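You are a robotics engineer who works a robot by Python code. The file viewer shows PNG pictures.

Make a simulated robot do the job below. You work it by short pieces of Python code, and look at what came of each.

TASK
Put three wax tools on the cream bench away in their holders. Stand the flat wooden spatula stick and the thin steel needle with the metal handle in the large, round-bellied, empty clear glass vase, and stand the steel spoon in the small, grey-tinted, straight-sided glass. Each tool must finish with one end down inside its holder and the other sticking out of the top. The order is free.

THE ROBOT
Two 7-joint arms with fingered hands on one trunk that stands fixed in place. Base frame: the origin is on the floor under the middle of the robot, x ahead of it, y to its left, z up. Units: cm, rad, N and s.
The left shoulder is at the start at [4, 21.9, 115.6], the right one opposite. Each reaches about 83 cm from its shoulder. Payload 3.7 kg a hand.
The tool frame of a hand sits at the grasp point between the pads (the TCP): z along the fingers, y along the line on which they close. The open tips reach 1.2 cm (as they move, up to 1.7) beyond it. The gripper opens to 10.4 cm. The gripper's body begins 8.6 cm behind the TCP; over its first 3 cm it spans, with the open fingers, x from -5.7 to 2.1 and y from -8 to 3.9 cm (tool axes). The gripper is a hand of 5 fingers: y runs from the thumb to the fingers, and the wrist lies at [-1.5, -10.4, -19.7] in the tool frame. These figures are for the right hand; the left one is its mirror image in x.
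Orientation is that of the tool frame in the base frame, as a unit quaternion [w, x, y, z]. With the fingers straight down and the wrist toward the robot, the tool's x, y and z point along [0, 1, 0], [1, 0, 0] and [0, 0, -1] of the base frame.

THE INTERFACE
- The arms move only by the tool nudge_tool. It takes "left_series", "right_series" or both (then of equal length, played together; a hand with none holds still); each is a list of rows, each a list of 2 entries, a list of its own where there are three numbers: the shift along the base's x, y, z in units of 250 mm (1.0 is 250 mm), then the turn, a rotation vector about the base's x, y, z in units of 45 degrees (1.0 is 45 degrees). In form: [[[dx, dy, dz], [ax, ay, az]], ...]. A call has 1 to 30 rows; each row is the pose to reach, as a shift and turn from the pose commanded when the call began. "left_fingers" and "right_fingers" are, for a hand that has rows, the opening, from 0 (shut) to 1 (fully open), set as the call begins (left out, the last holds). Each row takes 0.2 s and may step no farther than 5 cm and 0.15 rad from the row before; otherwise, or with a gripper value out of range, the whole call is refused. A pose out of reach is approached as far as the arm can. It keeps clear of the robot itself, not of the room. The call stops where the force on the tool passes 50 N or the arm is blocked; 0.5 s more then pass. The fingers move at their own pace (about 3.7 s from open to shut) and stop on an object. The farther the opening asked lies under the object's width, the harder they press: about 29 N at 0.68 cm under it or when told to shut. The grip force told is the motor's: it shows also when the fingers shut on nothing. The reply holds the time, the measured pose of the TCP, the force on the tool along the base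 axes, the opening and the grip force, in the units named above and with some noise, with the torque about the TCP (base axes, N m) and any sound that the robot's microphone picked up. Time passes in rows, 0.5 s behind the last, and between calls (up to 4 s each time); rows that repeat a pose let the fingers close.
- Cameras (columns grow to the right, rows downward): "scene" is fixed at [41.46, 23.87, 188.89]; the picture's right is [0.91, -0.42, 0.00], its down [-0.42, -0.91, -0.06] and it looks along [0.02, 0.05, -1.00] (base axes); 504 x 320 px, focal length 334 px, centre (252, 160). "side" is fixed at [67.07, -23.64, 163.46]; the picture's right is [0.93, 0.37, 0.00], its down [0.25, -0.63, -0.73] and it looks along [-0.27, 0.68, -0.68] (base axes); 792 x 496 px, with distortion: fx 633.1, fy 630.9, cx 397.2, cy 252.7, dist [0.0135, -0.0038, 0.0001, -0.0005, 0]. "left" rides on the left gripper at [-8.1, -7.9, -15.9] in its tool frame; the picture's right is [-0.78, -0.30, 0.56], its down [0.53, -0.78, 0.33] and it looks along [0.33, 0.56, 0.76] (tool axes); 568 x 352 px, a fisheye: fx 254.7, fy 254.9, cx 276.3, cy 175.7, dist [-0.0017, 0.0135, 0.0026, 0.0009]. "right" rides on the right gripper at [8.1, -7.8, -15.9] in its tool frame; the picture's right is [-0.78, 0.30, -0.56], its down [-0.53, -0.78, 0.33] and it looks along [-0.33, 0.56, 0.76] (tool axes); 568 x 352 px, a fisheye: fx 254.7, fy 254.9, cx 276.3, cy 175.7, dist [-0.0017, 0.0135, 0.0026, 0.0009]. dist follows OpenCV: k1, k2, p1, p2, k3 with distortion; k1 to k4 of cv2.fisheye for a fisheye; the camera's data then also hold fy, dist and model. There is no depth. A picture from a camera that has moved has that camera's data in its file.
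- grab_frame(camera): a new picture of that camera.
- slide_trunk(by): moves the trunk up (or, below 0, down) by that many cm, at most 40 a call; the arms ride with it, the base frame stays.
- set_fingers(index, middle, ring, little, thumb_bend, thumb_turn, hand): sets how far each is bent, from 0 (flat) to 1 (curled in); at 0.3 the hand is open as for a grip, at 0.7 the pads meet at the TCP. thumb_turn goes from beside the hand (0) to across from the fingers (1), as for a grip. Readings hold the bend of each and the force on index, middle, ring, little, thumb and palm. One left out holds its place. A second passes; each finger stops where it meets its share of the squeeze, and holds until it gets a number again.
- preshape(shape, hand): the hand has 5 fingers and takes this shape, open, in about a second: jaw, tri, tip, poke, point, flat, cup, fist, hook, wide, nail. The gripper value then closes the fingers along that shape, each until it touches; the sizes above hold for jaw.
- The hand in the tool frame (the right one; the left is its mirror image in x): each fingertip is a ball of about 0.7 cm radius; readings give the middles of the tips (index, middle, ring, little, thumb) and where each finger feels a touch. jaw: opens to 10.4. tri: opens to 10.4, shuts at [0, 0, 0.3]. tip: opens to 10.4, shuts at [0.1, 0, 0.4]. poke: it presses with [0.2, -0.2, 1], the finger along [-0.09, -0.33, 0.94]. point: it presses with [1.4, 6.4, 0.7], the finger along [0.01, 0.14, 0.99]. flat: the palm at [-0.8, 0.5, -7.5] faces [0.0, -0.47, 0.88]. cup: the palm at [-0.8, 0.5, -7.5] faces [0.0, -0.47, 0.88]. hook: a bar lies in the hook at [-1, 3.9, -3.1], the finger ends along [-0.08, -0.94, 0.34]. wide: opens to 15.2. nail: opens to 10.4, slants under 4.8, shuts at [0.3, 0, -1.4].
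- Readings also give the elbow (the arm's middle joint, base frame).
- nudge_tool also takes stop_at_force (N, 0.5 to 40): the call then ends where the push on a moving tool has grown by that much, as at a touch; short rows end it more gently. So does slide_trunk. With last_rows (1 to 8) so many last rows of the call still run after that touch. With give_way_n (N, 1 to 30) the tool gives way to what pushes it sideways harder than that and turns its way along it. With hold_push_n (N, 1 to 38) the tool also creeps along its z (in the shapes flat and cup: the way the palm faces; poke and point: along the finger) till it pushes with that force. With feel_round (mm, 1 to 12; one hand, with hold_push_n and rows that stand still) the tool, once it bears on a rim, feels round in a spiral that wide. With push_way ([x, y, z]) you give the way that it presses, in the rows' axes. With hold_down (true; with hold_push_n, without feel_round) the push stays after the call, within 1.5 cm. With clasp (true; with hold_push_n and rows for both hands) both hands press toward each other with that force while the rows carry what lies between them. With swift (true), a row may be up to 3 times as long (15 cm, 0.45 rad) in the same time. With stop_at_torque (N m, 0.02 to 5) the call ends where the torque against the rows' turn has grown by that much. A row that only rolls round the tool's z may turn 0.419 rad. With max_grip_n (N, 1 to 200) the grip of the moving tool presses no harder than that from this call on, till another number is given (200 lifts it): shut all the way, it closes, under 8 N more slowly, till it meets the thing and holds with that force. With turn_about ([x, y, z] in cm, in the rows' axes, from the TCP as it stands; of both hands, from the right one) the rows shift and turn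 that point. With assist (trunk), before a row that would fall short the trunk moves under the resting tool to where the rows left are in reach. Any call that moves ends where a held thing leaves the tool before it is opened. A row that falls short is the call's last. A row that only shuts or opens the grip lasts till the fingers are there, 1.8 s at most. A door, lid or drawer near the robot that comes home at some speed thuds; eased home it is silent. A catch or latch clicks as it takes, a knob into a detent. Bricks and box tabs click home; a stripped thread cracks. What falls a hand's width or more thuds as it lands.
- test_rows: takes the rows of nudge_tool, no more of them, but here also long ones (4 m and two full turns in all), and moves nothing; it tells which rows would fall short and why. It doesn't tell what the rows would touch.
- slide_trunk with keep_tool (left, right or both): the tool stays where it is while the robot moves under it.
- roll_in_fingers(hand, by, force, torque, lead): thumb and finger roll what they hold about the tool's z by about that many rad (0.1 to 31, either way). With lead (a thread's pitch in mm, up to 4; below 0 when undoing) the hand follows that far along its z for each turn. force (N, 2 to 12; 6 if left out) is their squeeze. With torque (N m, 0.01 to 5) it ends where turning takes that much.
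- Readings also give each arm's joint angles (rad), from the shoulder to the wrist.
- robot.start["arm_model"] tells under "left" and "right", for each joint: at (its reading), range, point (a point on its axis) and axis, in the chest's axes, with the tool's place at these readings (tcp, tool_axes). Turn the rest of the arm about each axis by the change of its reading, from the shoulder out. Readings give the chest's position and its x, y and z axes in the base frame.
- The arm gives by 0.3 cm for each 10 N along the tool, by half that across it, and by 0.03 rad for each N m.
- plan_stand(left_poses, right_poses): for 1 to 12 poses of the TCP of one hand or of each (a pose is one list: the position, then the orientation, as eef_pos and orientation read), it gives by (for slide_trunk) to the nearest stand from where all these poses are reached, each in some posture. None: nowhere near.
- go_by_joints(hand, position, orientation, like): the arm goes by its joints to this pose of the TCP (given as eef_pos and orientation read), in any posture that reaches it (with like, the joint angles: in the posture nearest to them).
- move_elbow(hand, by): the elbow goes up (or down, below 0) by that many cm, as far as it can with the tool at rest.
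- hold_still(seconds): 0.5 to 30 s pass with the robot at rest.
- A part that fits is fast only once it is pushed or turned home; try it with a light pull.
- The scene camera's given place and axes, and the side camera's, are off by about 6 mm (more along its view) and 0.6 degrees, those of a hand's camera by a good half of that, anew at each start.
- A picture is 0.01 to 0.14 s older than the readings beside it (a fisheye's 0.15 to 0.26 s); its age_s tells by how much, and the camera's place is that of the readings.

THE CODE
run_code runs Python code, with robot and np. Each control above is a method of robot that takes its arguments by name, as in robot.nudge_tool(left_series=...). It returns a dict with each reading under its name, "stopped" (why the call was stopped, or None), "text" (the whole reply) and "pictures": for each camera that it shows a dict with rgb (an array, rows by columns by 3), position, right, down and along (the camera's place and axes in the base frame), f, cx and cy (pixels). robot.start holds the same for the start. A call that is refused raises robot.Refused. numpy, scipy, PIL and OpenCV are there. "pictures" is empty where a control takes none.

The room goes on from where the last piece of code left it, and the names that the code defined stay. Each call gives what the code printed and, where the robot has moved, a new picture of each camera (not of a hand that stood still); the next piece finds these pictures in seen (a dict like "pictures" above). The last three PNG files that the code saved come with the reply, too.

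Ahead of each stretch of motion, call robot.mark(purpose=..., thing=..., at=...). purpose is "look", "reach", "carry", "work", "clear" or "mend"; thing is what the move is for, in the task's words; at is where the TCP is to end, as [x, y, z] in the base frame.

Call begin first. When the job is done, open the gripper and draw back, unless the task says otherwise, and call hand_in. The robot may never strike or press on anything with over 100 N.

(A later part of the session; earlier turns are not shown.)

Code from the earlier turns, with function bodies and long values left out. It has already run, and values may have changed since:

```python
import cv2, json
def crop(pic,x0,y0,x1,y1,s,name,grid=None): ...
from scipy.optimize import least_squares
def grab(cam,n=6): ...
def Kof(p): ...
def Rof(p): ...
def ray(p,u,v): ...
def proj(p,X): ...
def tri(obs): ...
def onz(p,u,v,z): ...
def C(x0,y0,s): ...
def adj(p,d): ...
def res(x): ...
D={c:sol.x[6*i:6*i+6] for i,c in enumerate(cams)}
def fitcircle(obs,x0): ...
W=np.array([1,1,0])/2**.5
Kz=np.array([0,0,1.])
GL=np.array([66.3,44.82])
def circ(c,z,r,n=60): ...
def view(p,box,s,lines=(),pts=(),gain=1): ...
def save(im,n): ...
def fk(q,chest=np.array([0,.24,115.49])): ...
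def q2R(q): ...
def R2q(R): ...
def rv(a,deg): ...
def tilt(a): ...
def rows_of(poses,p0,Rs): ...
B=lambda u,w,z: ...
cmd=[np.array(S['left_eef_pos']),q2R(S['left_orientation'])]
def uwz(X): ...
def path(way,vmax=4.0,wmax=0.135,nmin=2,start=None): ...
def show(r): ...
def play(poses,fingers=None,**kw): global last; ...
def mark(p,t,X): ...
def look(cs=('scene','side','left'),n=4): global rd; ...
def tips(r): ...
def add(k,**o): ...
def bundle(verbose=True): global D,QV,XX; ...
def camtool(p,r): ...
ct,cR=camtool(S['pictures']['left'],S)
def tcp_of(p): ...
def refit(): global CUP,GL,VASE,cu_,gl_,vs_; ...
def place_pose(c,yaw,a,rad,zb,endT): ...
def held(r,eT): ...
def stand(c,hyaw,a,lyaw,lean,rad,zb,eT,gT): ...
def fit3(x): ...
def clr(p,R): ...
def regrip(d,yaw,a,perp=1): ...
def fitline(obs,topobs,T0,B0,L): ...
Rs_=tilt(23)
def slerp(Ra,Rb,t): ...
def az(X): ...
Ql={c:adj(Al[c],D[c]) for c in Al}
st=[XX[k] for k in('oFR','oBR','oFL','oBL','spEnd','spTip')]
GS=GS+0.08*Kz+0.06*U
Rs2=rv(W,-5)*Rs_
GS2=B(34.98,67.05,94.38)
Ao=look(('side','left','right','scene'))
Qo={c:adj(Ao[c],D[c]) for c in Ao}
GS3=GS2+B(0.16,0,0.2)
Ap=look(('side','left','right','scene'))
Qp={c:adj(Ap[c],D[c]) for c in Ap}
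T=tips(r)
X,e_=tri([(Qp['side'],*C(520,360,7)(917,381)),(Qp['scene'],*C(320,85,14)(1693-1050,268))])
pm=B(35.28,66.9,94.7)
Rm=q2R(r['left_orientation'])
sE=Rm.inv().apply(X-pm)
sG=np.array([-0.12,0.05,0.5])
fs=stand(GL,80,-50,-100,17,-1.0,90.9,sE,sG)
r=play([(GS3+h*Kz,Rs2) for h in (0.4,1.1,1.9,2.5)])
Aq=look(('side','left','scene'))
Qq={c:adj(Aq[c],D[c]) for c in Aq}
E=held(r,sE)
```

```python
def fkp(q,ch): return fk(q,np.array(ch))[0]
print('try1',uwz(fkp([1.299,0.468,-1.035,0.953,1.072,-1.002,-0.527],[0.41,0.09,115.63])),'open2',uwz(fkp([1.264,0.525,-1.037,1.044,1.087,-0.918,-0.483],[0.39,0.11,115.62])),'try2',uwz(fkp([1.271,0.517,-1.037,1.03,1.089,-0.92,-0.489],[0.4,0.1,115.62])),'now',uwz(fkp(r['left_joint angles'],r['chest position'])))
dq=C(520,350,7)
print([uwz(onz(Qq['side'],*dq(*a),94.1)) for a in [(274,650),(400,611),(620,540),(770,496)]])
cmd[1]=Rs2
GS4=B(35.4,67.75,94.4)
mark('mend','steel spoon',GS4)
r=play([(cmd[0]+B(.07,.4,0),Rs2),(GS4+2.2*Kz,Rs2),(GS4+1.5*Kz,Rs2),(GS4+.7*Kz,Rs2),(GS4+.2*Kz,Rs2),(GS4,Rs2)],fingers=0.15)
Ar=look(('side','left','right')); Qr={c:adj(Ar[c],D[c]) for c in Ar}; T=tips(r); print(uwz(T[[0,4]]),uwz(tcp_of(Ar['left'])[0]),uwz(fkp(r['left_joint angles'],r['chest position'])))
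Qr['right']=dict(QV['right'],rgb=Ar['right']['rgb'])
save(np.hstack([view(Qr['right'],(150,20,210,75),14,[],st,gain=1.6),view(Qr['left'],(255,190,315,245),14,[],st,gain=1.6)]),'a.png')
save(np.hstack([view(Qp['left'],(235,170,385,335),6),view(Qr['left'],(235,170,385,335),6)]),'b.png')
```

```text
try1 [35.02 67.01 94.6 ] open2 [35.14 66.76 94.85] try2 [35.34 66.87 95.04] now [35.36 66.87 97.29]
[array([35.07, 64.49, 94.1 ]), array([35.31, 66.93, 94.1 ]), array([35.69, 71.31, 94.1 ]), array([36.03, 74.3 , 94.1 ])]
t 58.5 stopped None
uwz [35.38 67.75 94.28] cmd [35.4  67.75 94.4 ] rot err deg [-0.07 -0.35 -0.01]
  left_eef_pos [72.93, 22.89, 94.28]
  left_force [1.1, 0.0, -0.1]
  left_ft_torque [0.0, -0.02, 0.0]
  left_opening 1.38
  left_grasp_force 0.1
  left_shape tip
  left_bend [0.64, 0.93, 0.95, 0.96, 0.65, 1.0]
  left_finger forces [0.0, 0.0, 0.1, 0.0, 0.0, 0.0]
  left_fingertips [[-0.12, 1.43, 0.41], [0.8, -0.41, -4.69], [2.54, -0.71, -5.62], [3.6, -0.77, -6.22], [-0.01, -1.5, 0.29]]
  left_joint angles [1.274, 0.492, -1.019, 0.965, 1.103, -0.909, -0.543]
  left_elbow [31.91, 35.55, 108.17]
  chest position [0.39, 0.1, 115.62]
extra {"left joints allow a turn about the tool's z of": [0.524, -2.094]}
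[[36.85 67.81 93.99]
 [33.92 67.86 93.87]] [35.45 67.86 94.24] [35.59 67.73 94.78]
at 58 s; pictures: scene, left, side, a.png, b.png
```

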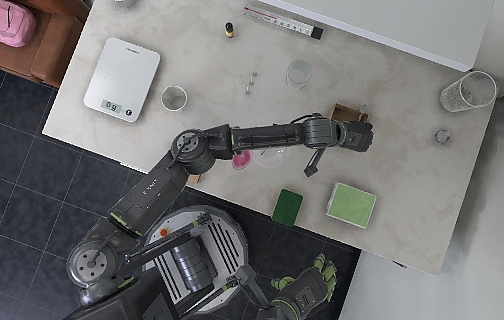

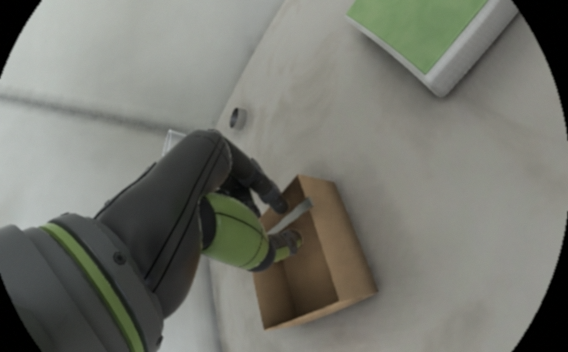

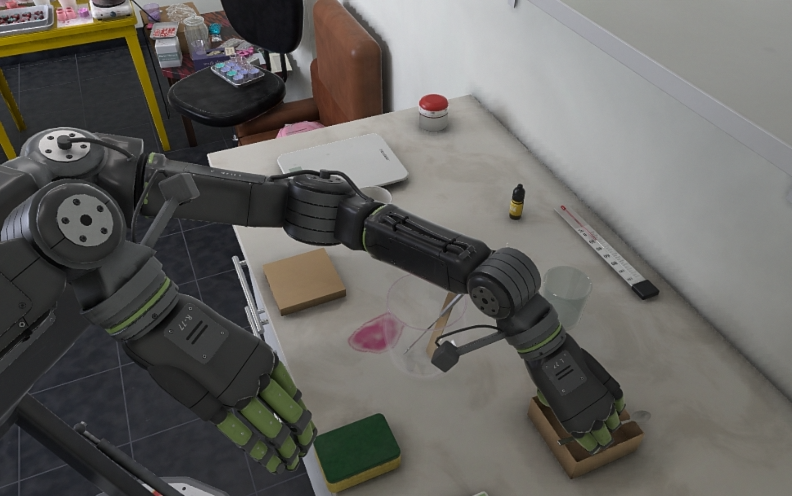

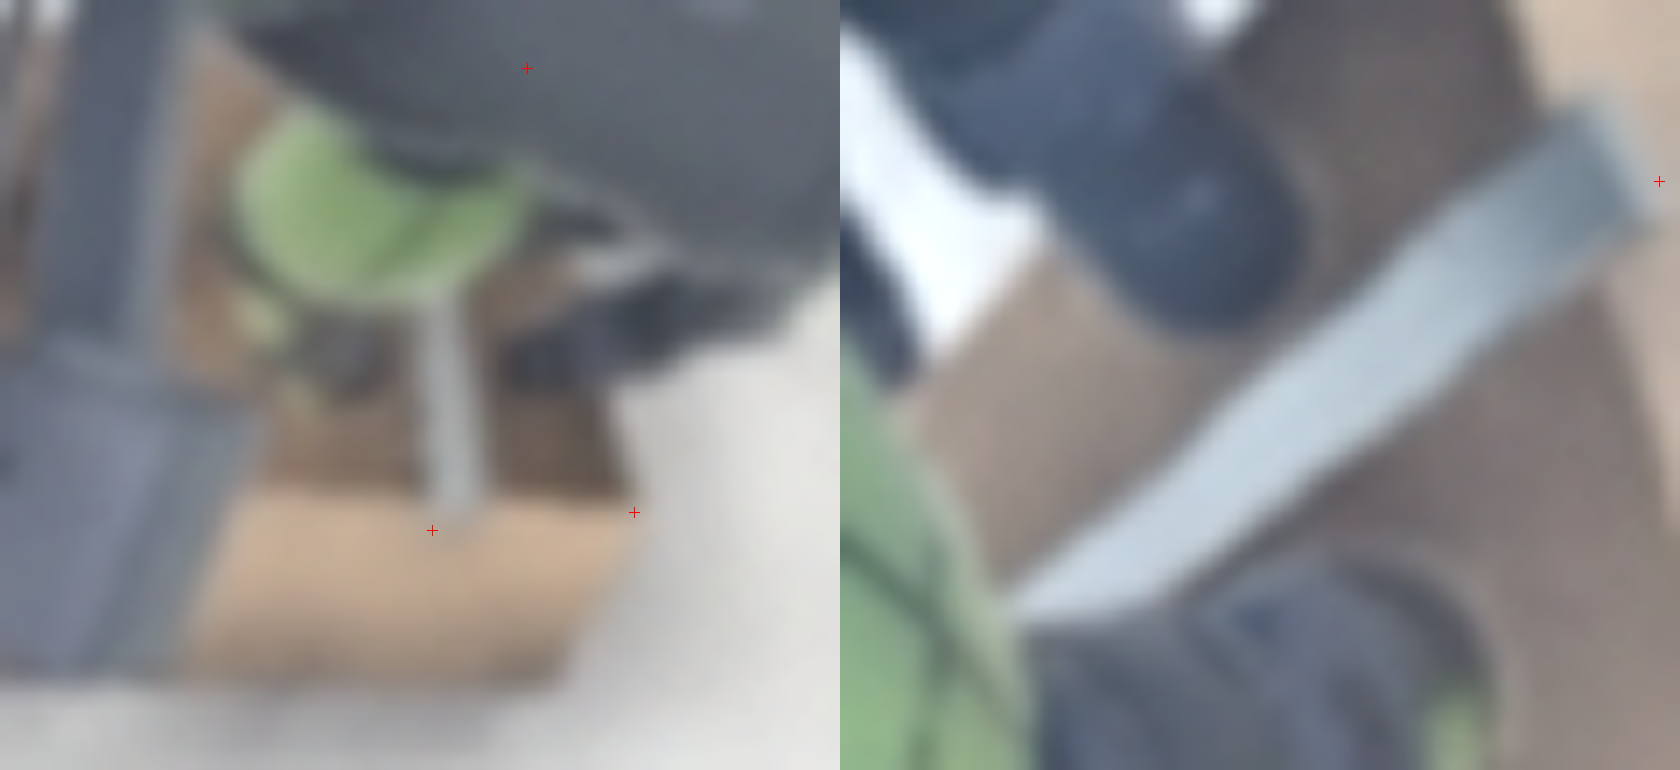

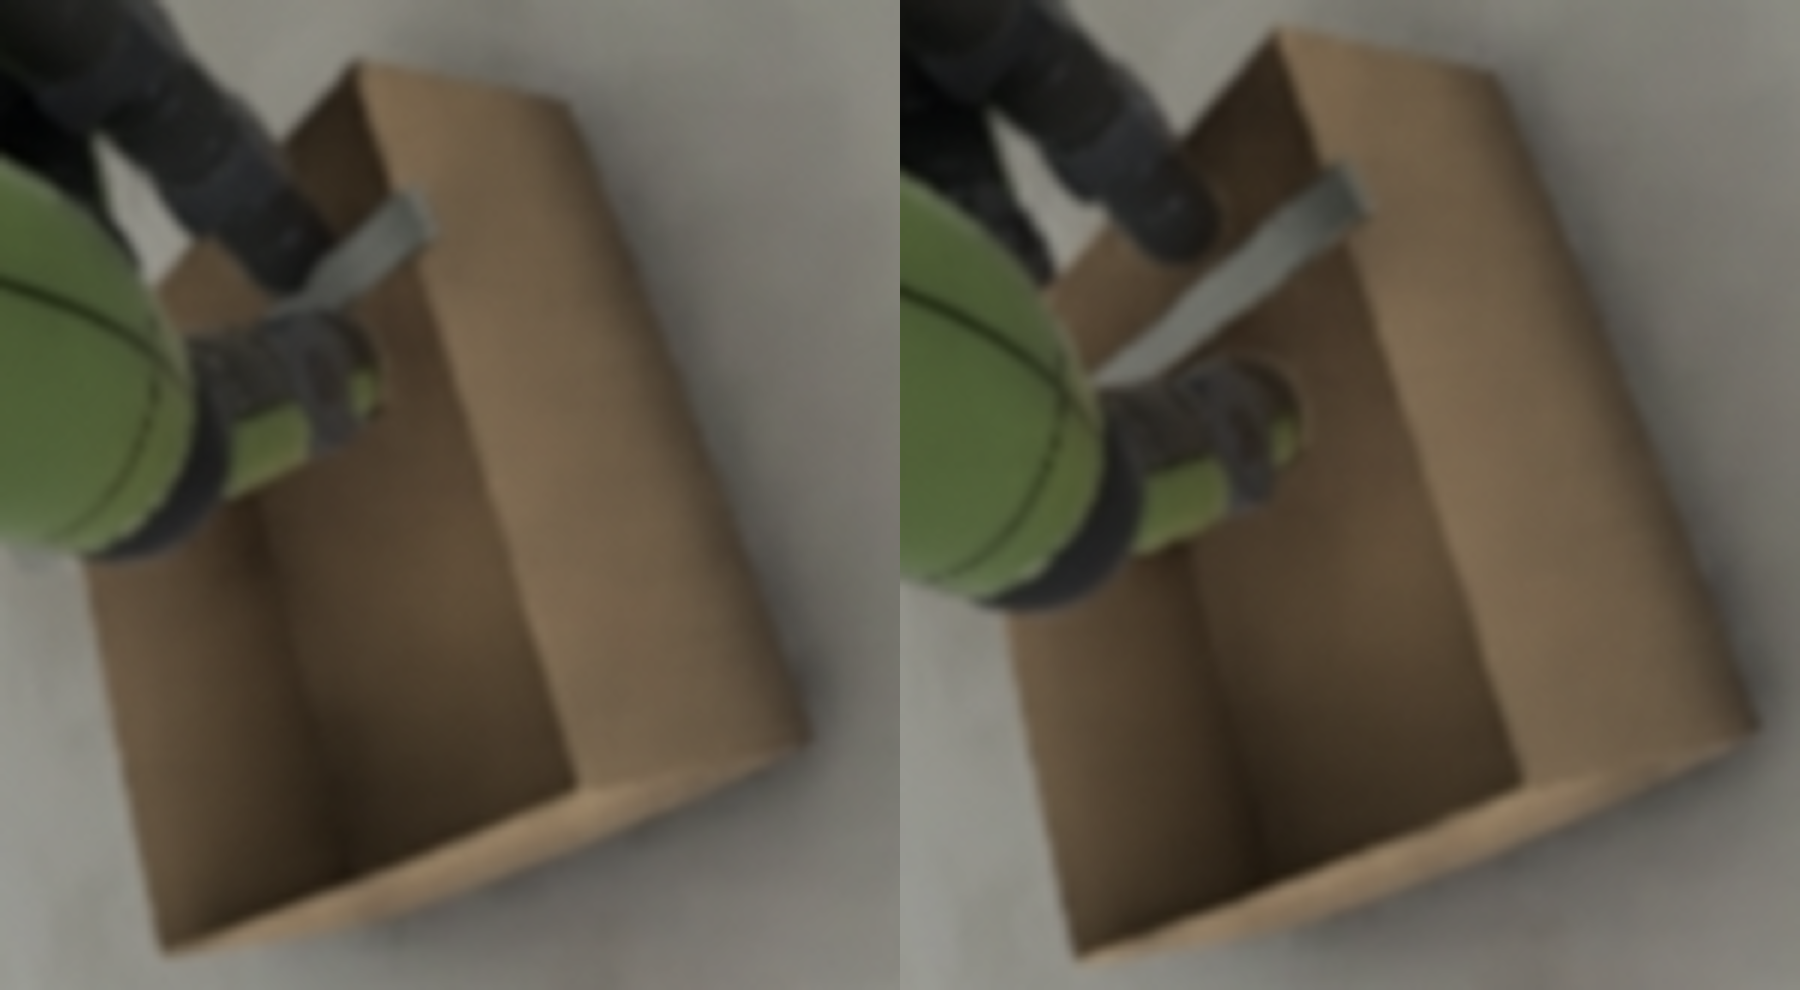

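```python
lp=C(235,170,6)
ref=Qp['left']
P3=[onz(ref,*lp(358,60),94.0),onz(ref,*lp(578,787),94.0),onz(ref,*lp(162,952),94.0),onz(ref,*lp(570,103),90.1),onz(ref,*lp(810,745),90.1),onz(ref,342,25,93.0),onz(ref,418,82,93.0),onz(ref,433,104,90.5),onz(ref,236,121,91)]
P3=np.array(P3); uv0=proj(ref,P3).astype(np.float32)
g=lambda p:cv2.cvtColor(p['rgb'],cv2.COLOR_RGB2GRAY)
tipc=Rof(ref)@(B(35.28,67.05,94.35)-ref['position'])
for nm,p in (('try1',Ql['left']),('open2',Qo['left']),('lifted',Qq['left']),('now',Qr['left'])):
    uv1,ok,err=cv2.calcOpticalFlowPyrLK(g(ref),g(p),uv0.reshape(-1,1,2),proj(p,P3).astype(np.float32).reshape(-1,1,2),winSize=(13,13),maxLevel=1,flags=cv2.OPTFLOW_USE_INITIAL_FLOW)
    uv1=uv1.reshape(-1,2)
    s=least_squares(lambda d:np.r_[((proj(adj(p,d),P3)-uv1)/.2).ravel(),d[:3]/.15,d[3:]/.003],np.zeros(6),loss='soft_l1')
    q=adj(p,s.x); print(nm,uwz(q['position']+Rof(q).T@tipc),np.abs(s.fun[:18]*.2).max().round(2))
```

```text
try1 [34.87 67.07 93.91] 0.97
open2 [35.05 66.99 94.21] 0.82
lifted [35.19 67.14 95.92] 1.68
now [35.47 67.91 94.11] 1.34
at 58 s; pictures: none, as the robot has not moved
```

```python
GS4=GS4+0.04*Kz
r=play([(GS4,Rs2)]*5,fingers=0.0,max_grip_n=4)
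As=look(('side','left','scene')); Qs={c:adj(As[c],D[c]) for c in As}; T=tips(r); print(uwz(T[[0,4]]),uwz(tcp_of(As['left'])[0]),uwz(fkp(r['left_joint angles'],r['chest position'])))
save(np.hstack([view(Qp['left'],(255,190,315,245),14,gain=1.6),view(Qs['left'],(255,190,315,245),14,gain=1.6)]),'a.png')
save(np.hstack([view(Qs['side'],(520,360,670,490),7),view(Qs['scene'],(320,85,385,150),14)]),'b.png')
```

```text
t 60.0 stopped None
uwz [35.36 67.72 94.41] cmd [35.4  67.75 94.44] rot err deg [-0.07 -0.35 -0.01]
  left_eef_pos [72.89, 22.88, 94.41]
  left_force [-0.3, -0.4, 1.1]
  left_mean force [-0.01, 0.1, 0.38]
  left_ft_torque [0.03, 0.06, -0.01]
  left_opening 0.11
  left_grasp_force 4.3
  left_shape tip
  left_bend [0.68, 0.98, 1.0, 1.0, 0.69, 1.0]
  left_finger forces [4.5, 0.1, 0.1, 0.0, 4.3, 0.0]
  left_fingertips [[-0.06, 0.79, 0.39], [0.91, -0.29, -5.41], [2.46, -0.65, -6.19], [3.77, -0.69, -6.85], [-0.02, -0.98, 0.32]]
  left_touch [[-0.11, 0.28, 0.35], None, None, None, [-0.18, -0.29, 0.31]]
  left_joint angles [1.274, 0.494, -1.021, 0.967, 1.101, -0.911, -0.539]
  left_elbow [31.91, 35.55, 108.17]
  chest position [0.4, 0.09, 115.62]
extra {'left_mean force': [-0.01, 0.1, 0.38], 'left_touch': [[-0.11, 0.28, 0.35], None, None, None, [-0.18, -0.29, 0.31]], 'right_mean force': [-0.3, -0.47, 0.32], "left joints allow a turn about the tool's z of": [0.524, -2.094]}
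[[36.18 67.82 94.1 ]
 [34.41 67.83 94.02]] [35.38 67.66 94.46] [35.49 67.77 94.73]
at 60 s; pictures: scene, left, side, a.png, b.png
```

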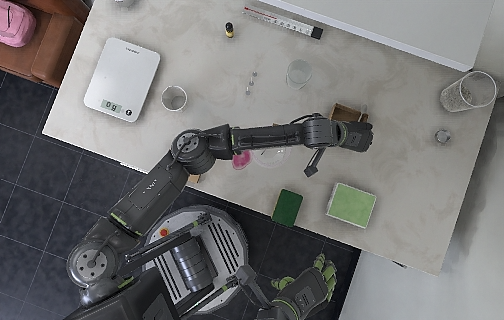

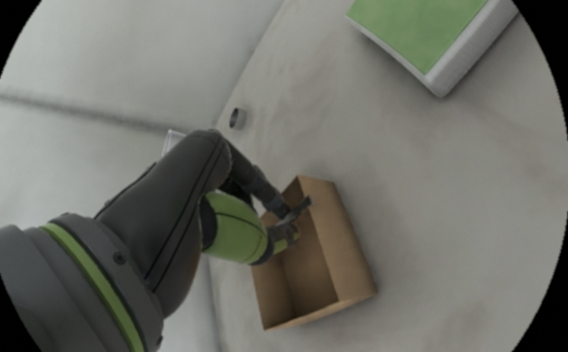

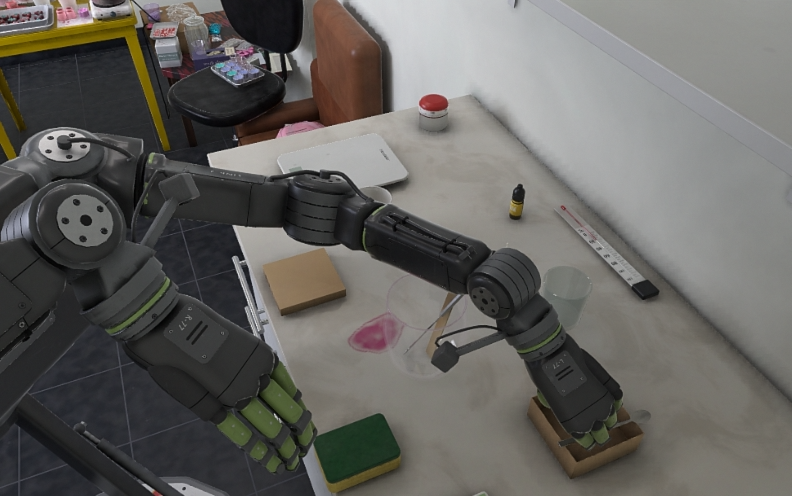

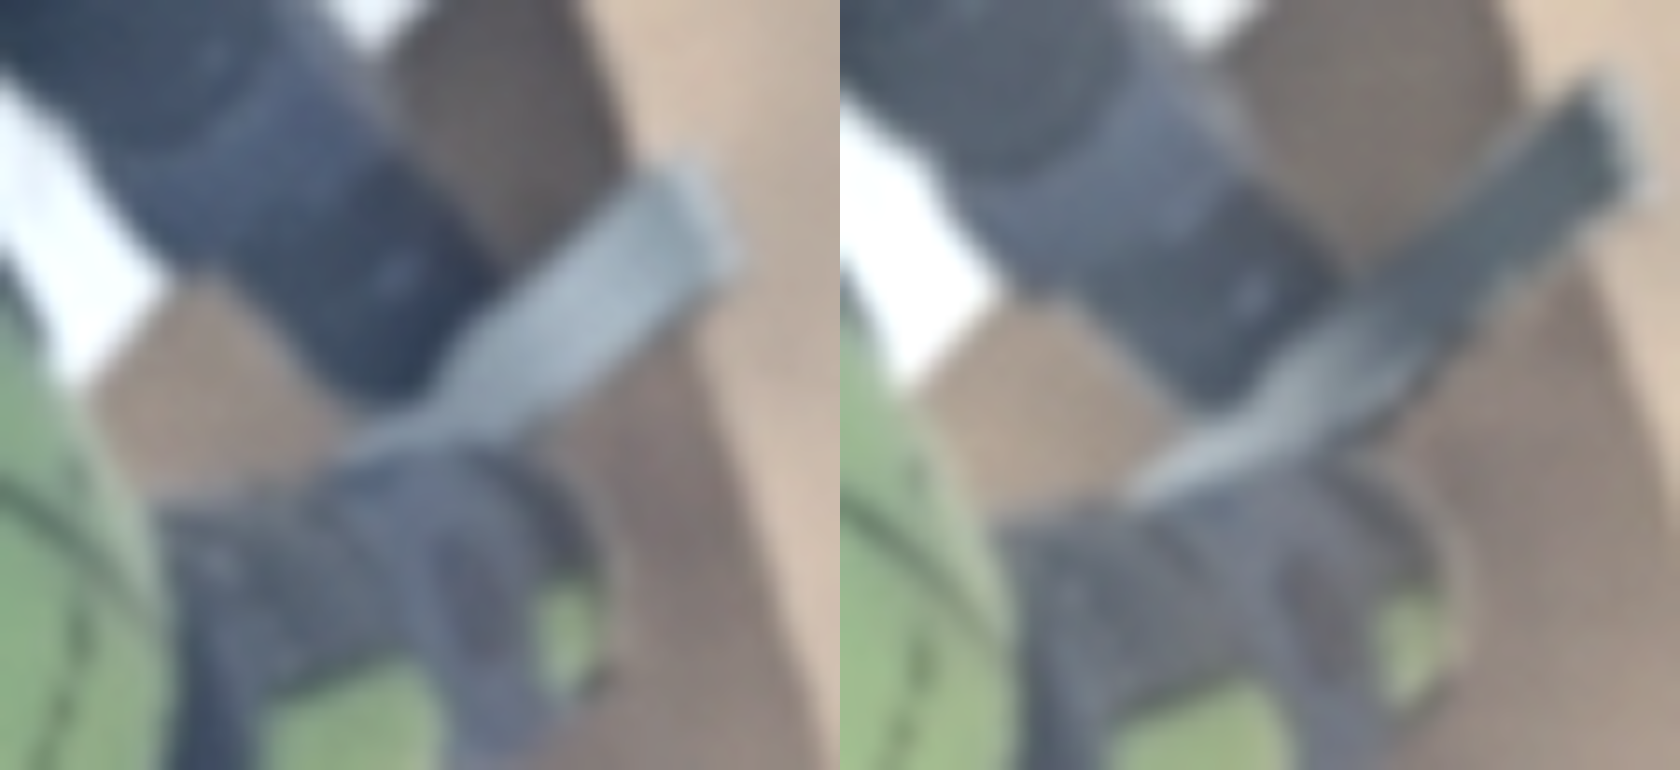

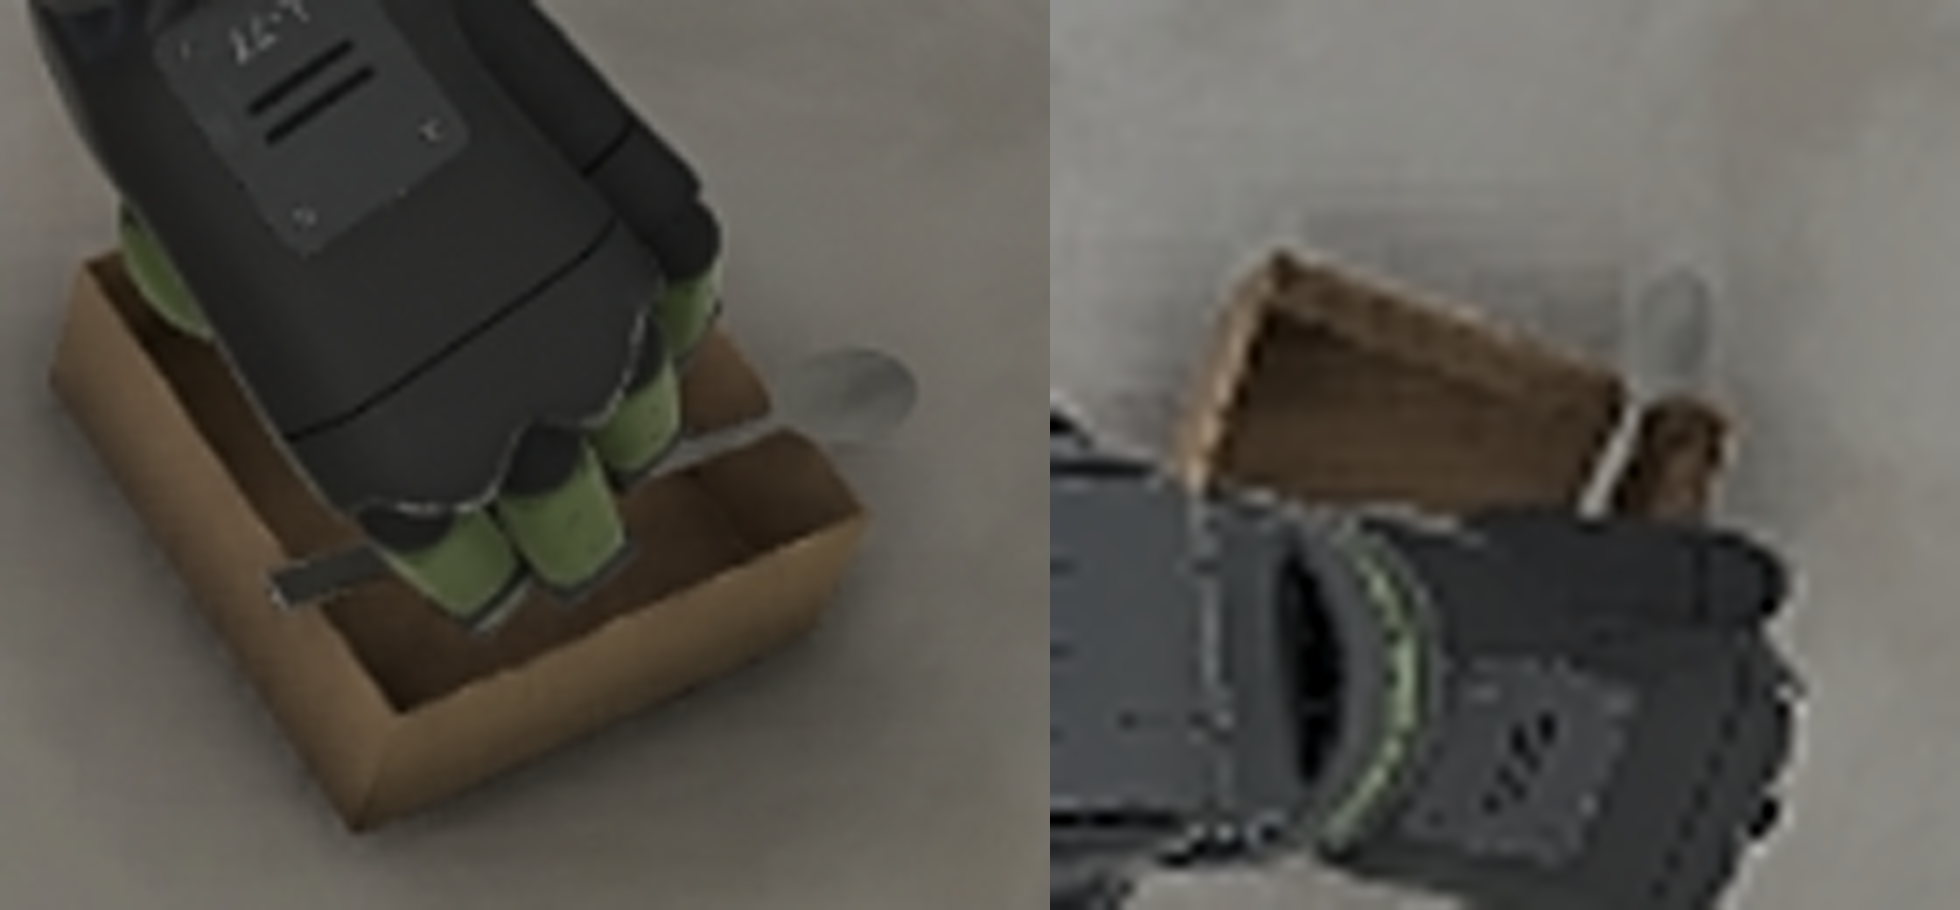

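```python
pm=B(35.38,67.72,94.43); Rm=q2R(r['left_orientation']); sE=Rm.inv().apply(B(36.26,77.48,93.95)-pm); sG=np.array([-0.12,0.0,0.33]); print(sE,np.linalg.norm(sE-sG))
fs=stand(GL,80,-50,-100,17,-1.0,90.9,sE,sG)
mark('carry','steel spoon',fs[0])
r=play([(GS4+h*Kz,Rs2) for h in (0.4,1.1,1.9,2.5)])
At=look(('side','left','scene')); Qt={c:adj(At[c],D[c]) for c in At}; E=held(r,sE)
save(np.hstack([view(Qt['side'],(520,350,670,480),7,[],[E]),view(Qt['scene'],(320,85,385,150),14,[],[E])]),'b.png')
save(np.hstack([view(Qs['left'],(255,190,315,245),14,gain=1.6),view(Qt['left'],(255,190,315,245),14,gain=1.6)]),'a.png')
```

```text
[8.75 0.83 4.36] 9.778001085342718
t 61.2 stopped None
uwz [35.4  67.73 96.9 ] cmd [35.4  67.75 96.94] rot err deg [-0.07 -0.35 -0.01]
  left_eef_pos [72.93, 22.86, 96.9]
  left_force [0.7, -0.1, -0.1]
  left_ft_torque [0.0, 0.0, -0.02]
  left_opening 0.13
  left_grasp_force 3.7
  left_shape tip
  left_bend [0.68, 0.98, 1.0, 1.0, 0.69, 1.0]
  left_finger forces [4.1, 0.0, 0.1, 0.0, 4.2, 0.1]
  left_fingertips [[-0.06, 0.79, 0.39], [0.91, -0.29, -5.41], [2.46, -0.65, -6.19], [3.71, -0.59, -6.81], [-0.02, -0.98, 0.32]]
  left_touch [[-0.1, 0.33, 0.37], None, None, None, [-0.06, -0.36, 0.33]]
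  left_joint angles [1.312, 0.494, -1.009, 0.976, 1.108, -0.958, -0.534]
  left_elbow [32.06, 35.52, 109.44]
  chest position [0.4, 0.1, 115.62]
extra {'left_touch': [[-0.1, 0.33, 0.37], None, None, None, [-0.06, -0.36, 0.33]], "left joints allow a turn about the tool's z of": [0.524, -2.094]}
at 61 s; pictures: scene, left, side, b.png, a.png
```

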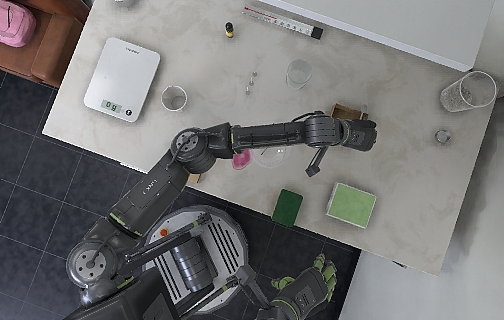

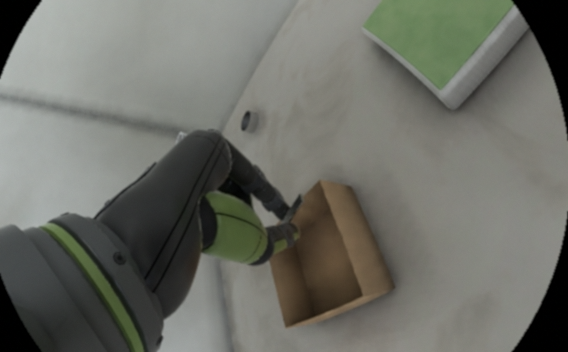

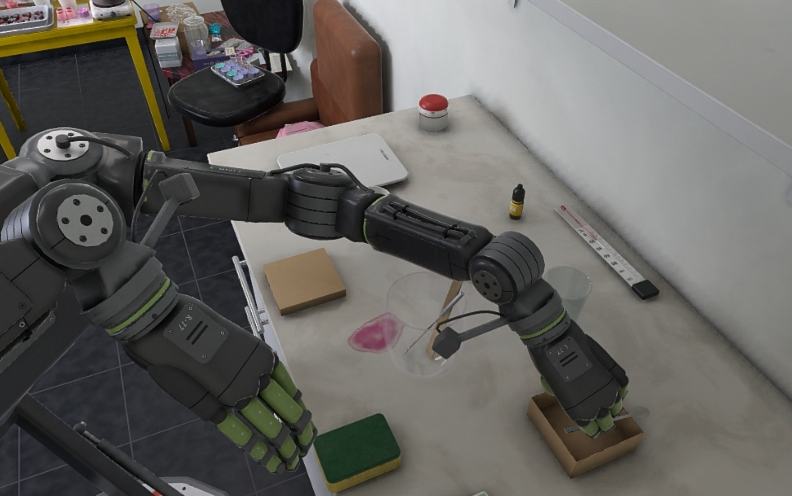

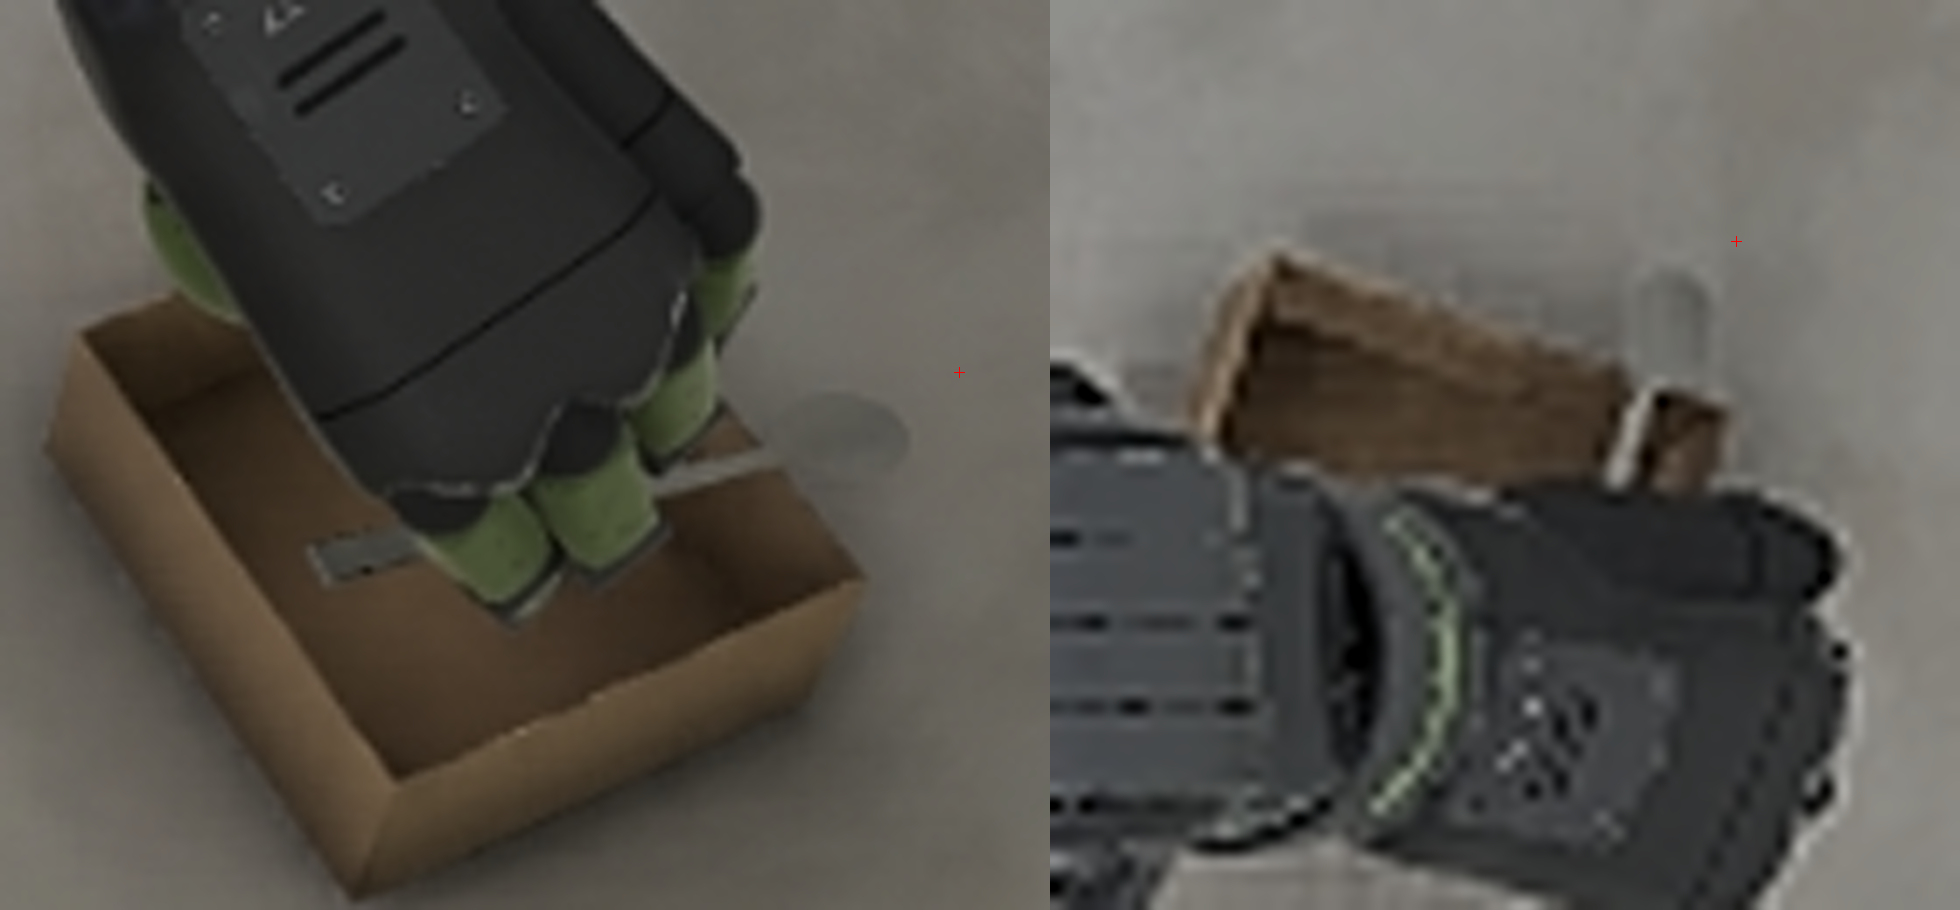

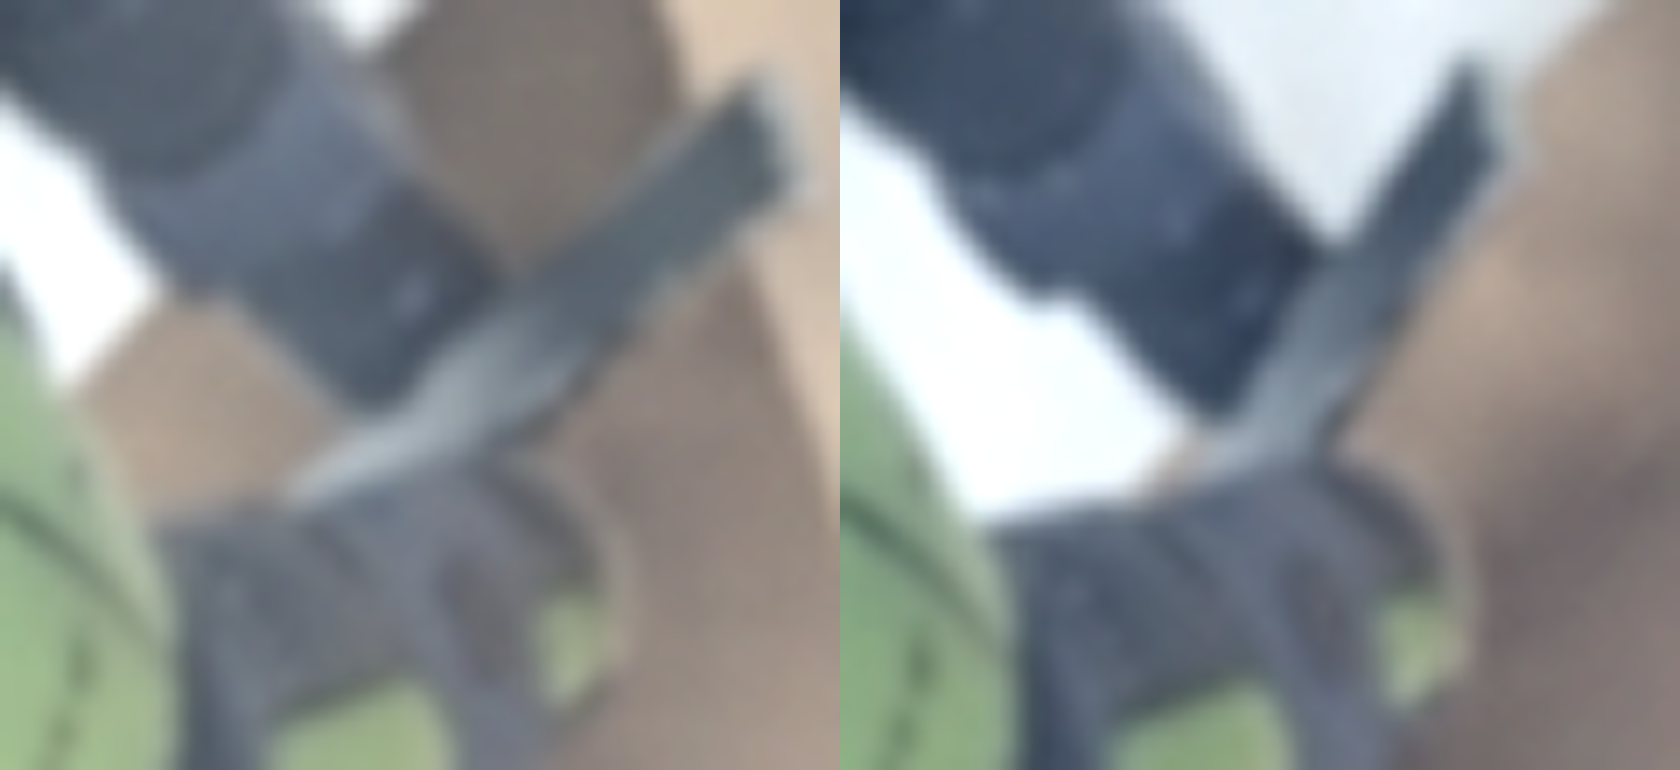

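```python
X,e_=tri([(Qt['side'],*dq(908,432)),(Qt['scene'],*C(320,85,14)(1690-1050,270))]); print(uwz(X),e_)
X2,e_=tri([(Qt['side'],*dq(319,566)),(Qt['left'],*C(255,190,14)(1497-840,105))]); print(uwz(X2),e_,np.linalg.norm(X-X2))
pm=np.array(r['left_eef_pos']); Rm=q2R(r['left_orientation']); sE=Rm.inv().apply(X-pm); print(sE,Rm.inv().apply(X2-pm))
ab=stand(GL,70,-38,-110,16,-0.8,99.6,sE,sG); fs=stand(GL,70,-28,-110,27,-1.9,90.8,sE,sG)
way=[(cmd[0]+B(0,0.4,4.5),slerp(cmd[1],ab[1],.1)),(B(33.5,69.5,106.8),slerp(cmd[1],ab[1],.35)),(B(25.5,74,110),slerp(cmd[1],ab[1],.72)),ab]
pp=path(way,vmax=3.0,wmax=0.12)
for a,b in pp: print(uwz(a),'bowl',uwz(a+b.apply(sE)),'cam',uwz(a+b.apply(ct)),'wrist',uwz(a+b.apply([1.5,-10.4,-19.7])))
print(uwz(fs[0]),uwz(fs[0]+fs[1].apply([1.5,-10.4,-19.7])))
print(robot.test_rows(left_series=rows_of(pp+[fs],*cmd))['text'])
```

```text
[36.09 77.26 94.42] [0.05, 0.05]
[35.47 64.46 97.52] [0.07, 0.07] 13.17839720062462
[7.75 0.45 6.08] [-2.77  0.12 -1.85]
[35.44 67.82 97.89] bowl [35.95 77.3  95.2 ] cam [ 26.76  54.16 108.64] wrist [ 23.4   61.58 115.62]
[35.47 67.99 99.78] bowl [35.65 77.37 96.74] cam [ 27.13  54.4  110.87] wrist [ 23.31  61.92 117.49]
[ 35.3   68.24 102.27] bowl [34.89 77.38 98.57] cam [ 27.56  54.83 114.  ] wrist [ 22.91  62.47 119.92]
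[ 34.88  68.56 104.13] bowl [33.92 77.35 99.77] cam [ 27.7   55.42 116.52] wrist [ 22.22  63.06 121.69]
[ 34.27  68.97 105.62] bowl [ 32.83  77.33 100.59] cam [ 27.62  56.21 118.66] wrist [ 21.35  63.73 123.05]
[ 33.54  69.47 106.75] bowl [ 31.67  77.31 101.06] cam [ 27.35  57.16 120.44] wrist [ 20.33  64.44 124.03]
[ 32.55  70.1  107.67] bowl [ 30.32  77.35 101.36] cam [ 26.74  58.33 121.98] wrist [ 19.04  65.26 124.77]
[ 31.16  70.91 108.53] bowl [ 28.65  77.5  101.63] cam [ 25.68  59.74 123.45] wrist [ 17.36  66.21 125.43]
[ 29.5   71.84 109.25] bowl [ 26.78  77.7  101.8 ] cam [ 24.26  61.34 124.74] wrist [ 15.39  67.25 125.94]
[ 27.66  72.84 109.77] bowl [ 24.82  77.93 101.81] cam [ 22.6   63.07 125.78] wrist [ 13.25  68.31 126.21]
[ 25.77  73.85 110.  ] bowl [ 22.88  78.12 101.59] cam [ 20.81  64.86 126.48] wrist [ 11.07  69.35 126.18]
[ 23.82  74.87 109.98] bowl [ 20.96  78.3  101.18] cam [ 18.86  66.69 126.89] wrist [  8.83  70.35 125.9 ]
[ 21.64  75.95 109.88] bowl [ 18.9   78.51 100.75] cam [ 16.62  68.6  127.14] wrist [  6.38  71.37 125.52]
[ 19.27  77.08 109.63] bowl [ 16.74  78.77 100.24] cam [ 14.1   70.58 127.19] wrist [  3.76  72.4  124.99]
[ 17.61  77.86 109.35] bowl [15.26 78.97 99.83] cam [ 12.3   71.93 127.07] wrist [  1.95  73.09 124.52]
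[ 16.77  78.26 109.17] bowl [14.52 79.07 99.6 ] cam [ 11.38  72.61 126.96] wrist [  1.03  73.44 124.25]
[17.41 78.03 99.74] [  4.6   72.13 117.05]
every row is in reach
left fingertips at the last pose, as now bent (base frame): [[68.2, 43.1, 99.3], [65.9, 45.8, 104.2], [64.8, 47.3, 104.1], [64.2, 48.5, 104.1], [66.7, 42.4, 99.4]]
at 61 s; pictures: scene, side
```

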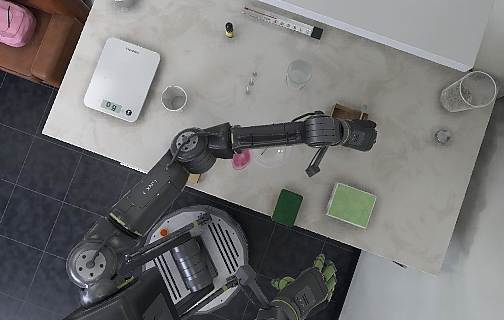

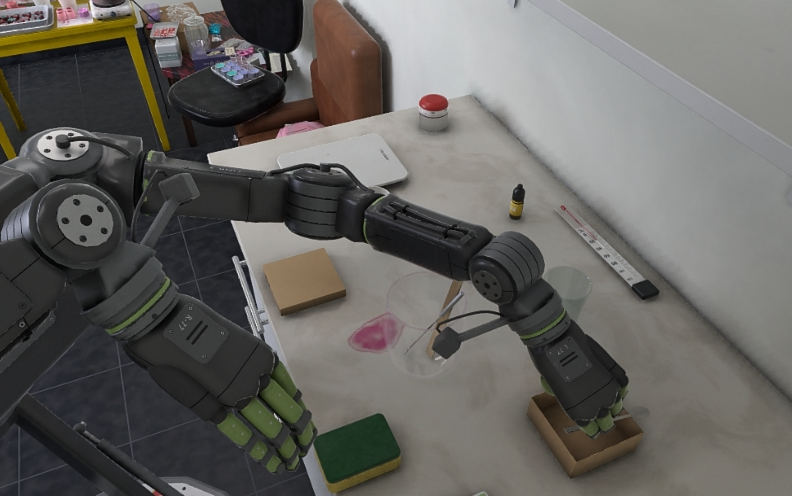

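```python
mark('carry','steel spoon',fs[0])
r=play(pp)
Au=look(('side','left','scene','right')); Qu={c:adj(Au[c],D[c]) for c in Au}; E=held(r,sE); T=tips(r)
grim=circ(GL,gl_[2],gl_[3])
save(view(Qu['side'],(500,150,660,345),6,[grim],[E,T[0],T[4]]),'b.png')
save(view(Qu['left'],(180,140,400,352),5,[grim],[E]),'a.png')
save(view(Qu['scene'],(250,25,340,105),10,[grim],[E]),'c.png')
```

```text
t 64.8 stopped None
uwz [ 16.64  78.31 108.96] cmd [ 16.77  78.26 109.17] rot err deg [ 0.22 -0.12 -0.07]
  left_eef_pos [67.14, 43.61, 108.96]
  left_force [0.7, -0.1, -0.6]
  left_ft_torque [0.0, -0.03, 0.02]
  left_opening 0.13
  left_grasp_force 3.9
  left_shape tip
  left_bend [0.68, 0.98, 1.0, 1.0, 0.69, 1.0]
  left_finger forces [4.2, 0.0, 0.0, 0.0, 4.3, 0.0]
  left_fingertips [[-0.06, 0.79, 0.39], [0.91, -0.29, -5.41], [2.46, -0.65, -6.19], [3.71, -0.59, -6.81], [-0.02, -0.98, 0.32]]
  left_touch [[-0.16, 0.38, 0.37], None, None, None, [-0.11, -0.33, 0.25]]
  left_joint angles [1.365, 0.829, -0.648, 0.862, 1.26, -1.234, 0.517]
  left_elbow [26.21, 44.55, 112.89]
  chest position [0.4, 0.24, 115.7]
extra {'left_touch': [[-0.16, 0.38, 0.37], None, None, None, [-0.11, -0.33, 0.25]], "left joints allow a turn about the tool's z of": [0.698, -0.873]}
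at 65 s; pictures: scene, left, side, b.png, a.png, c.png
```

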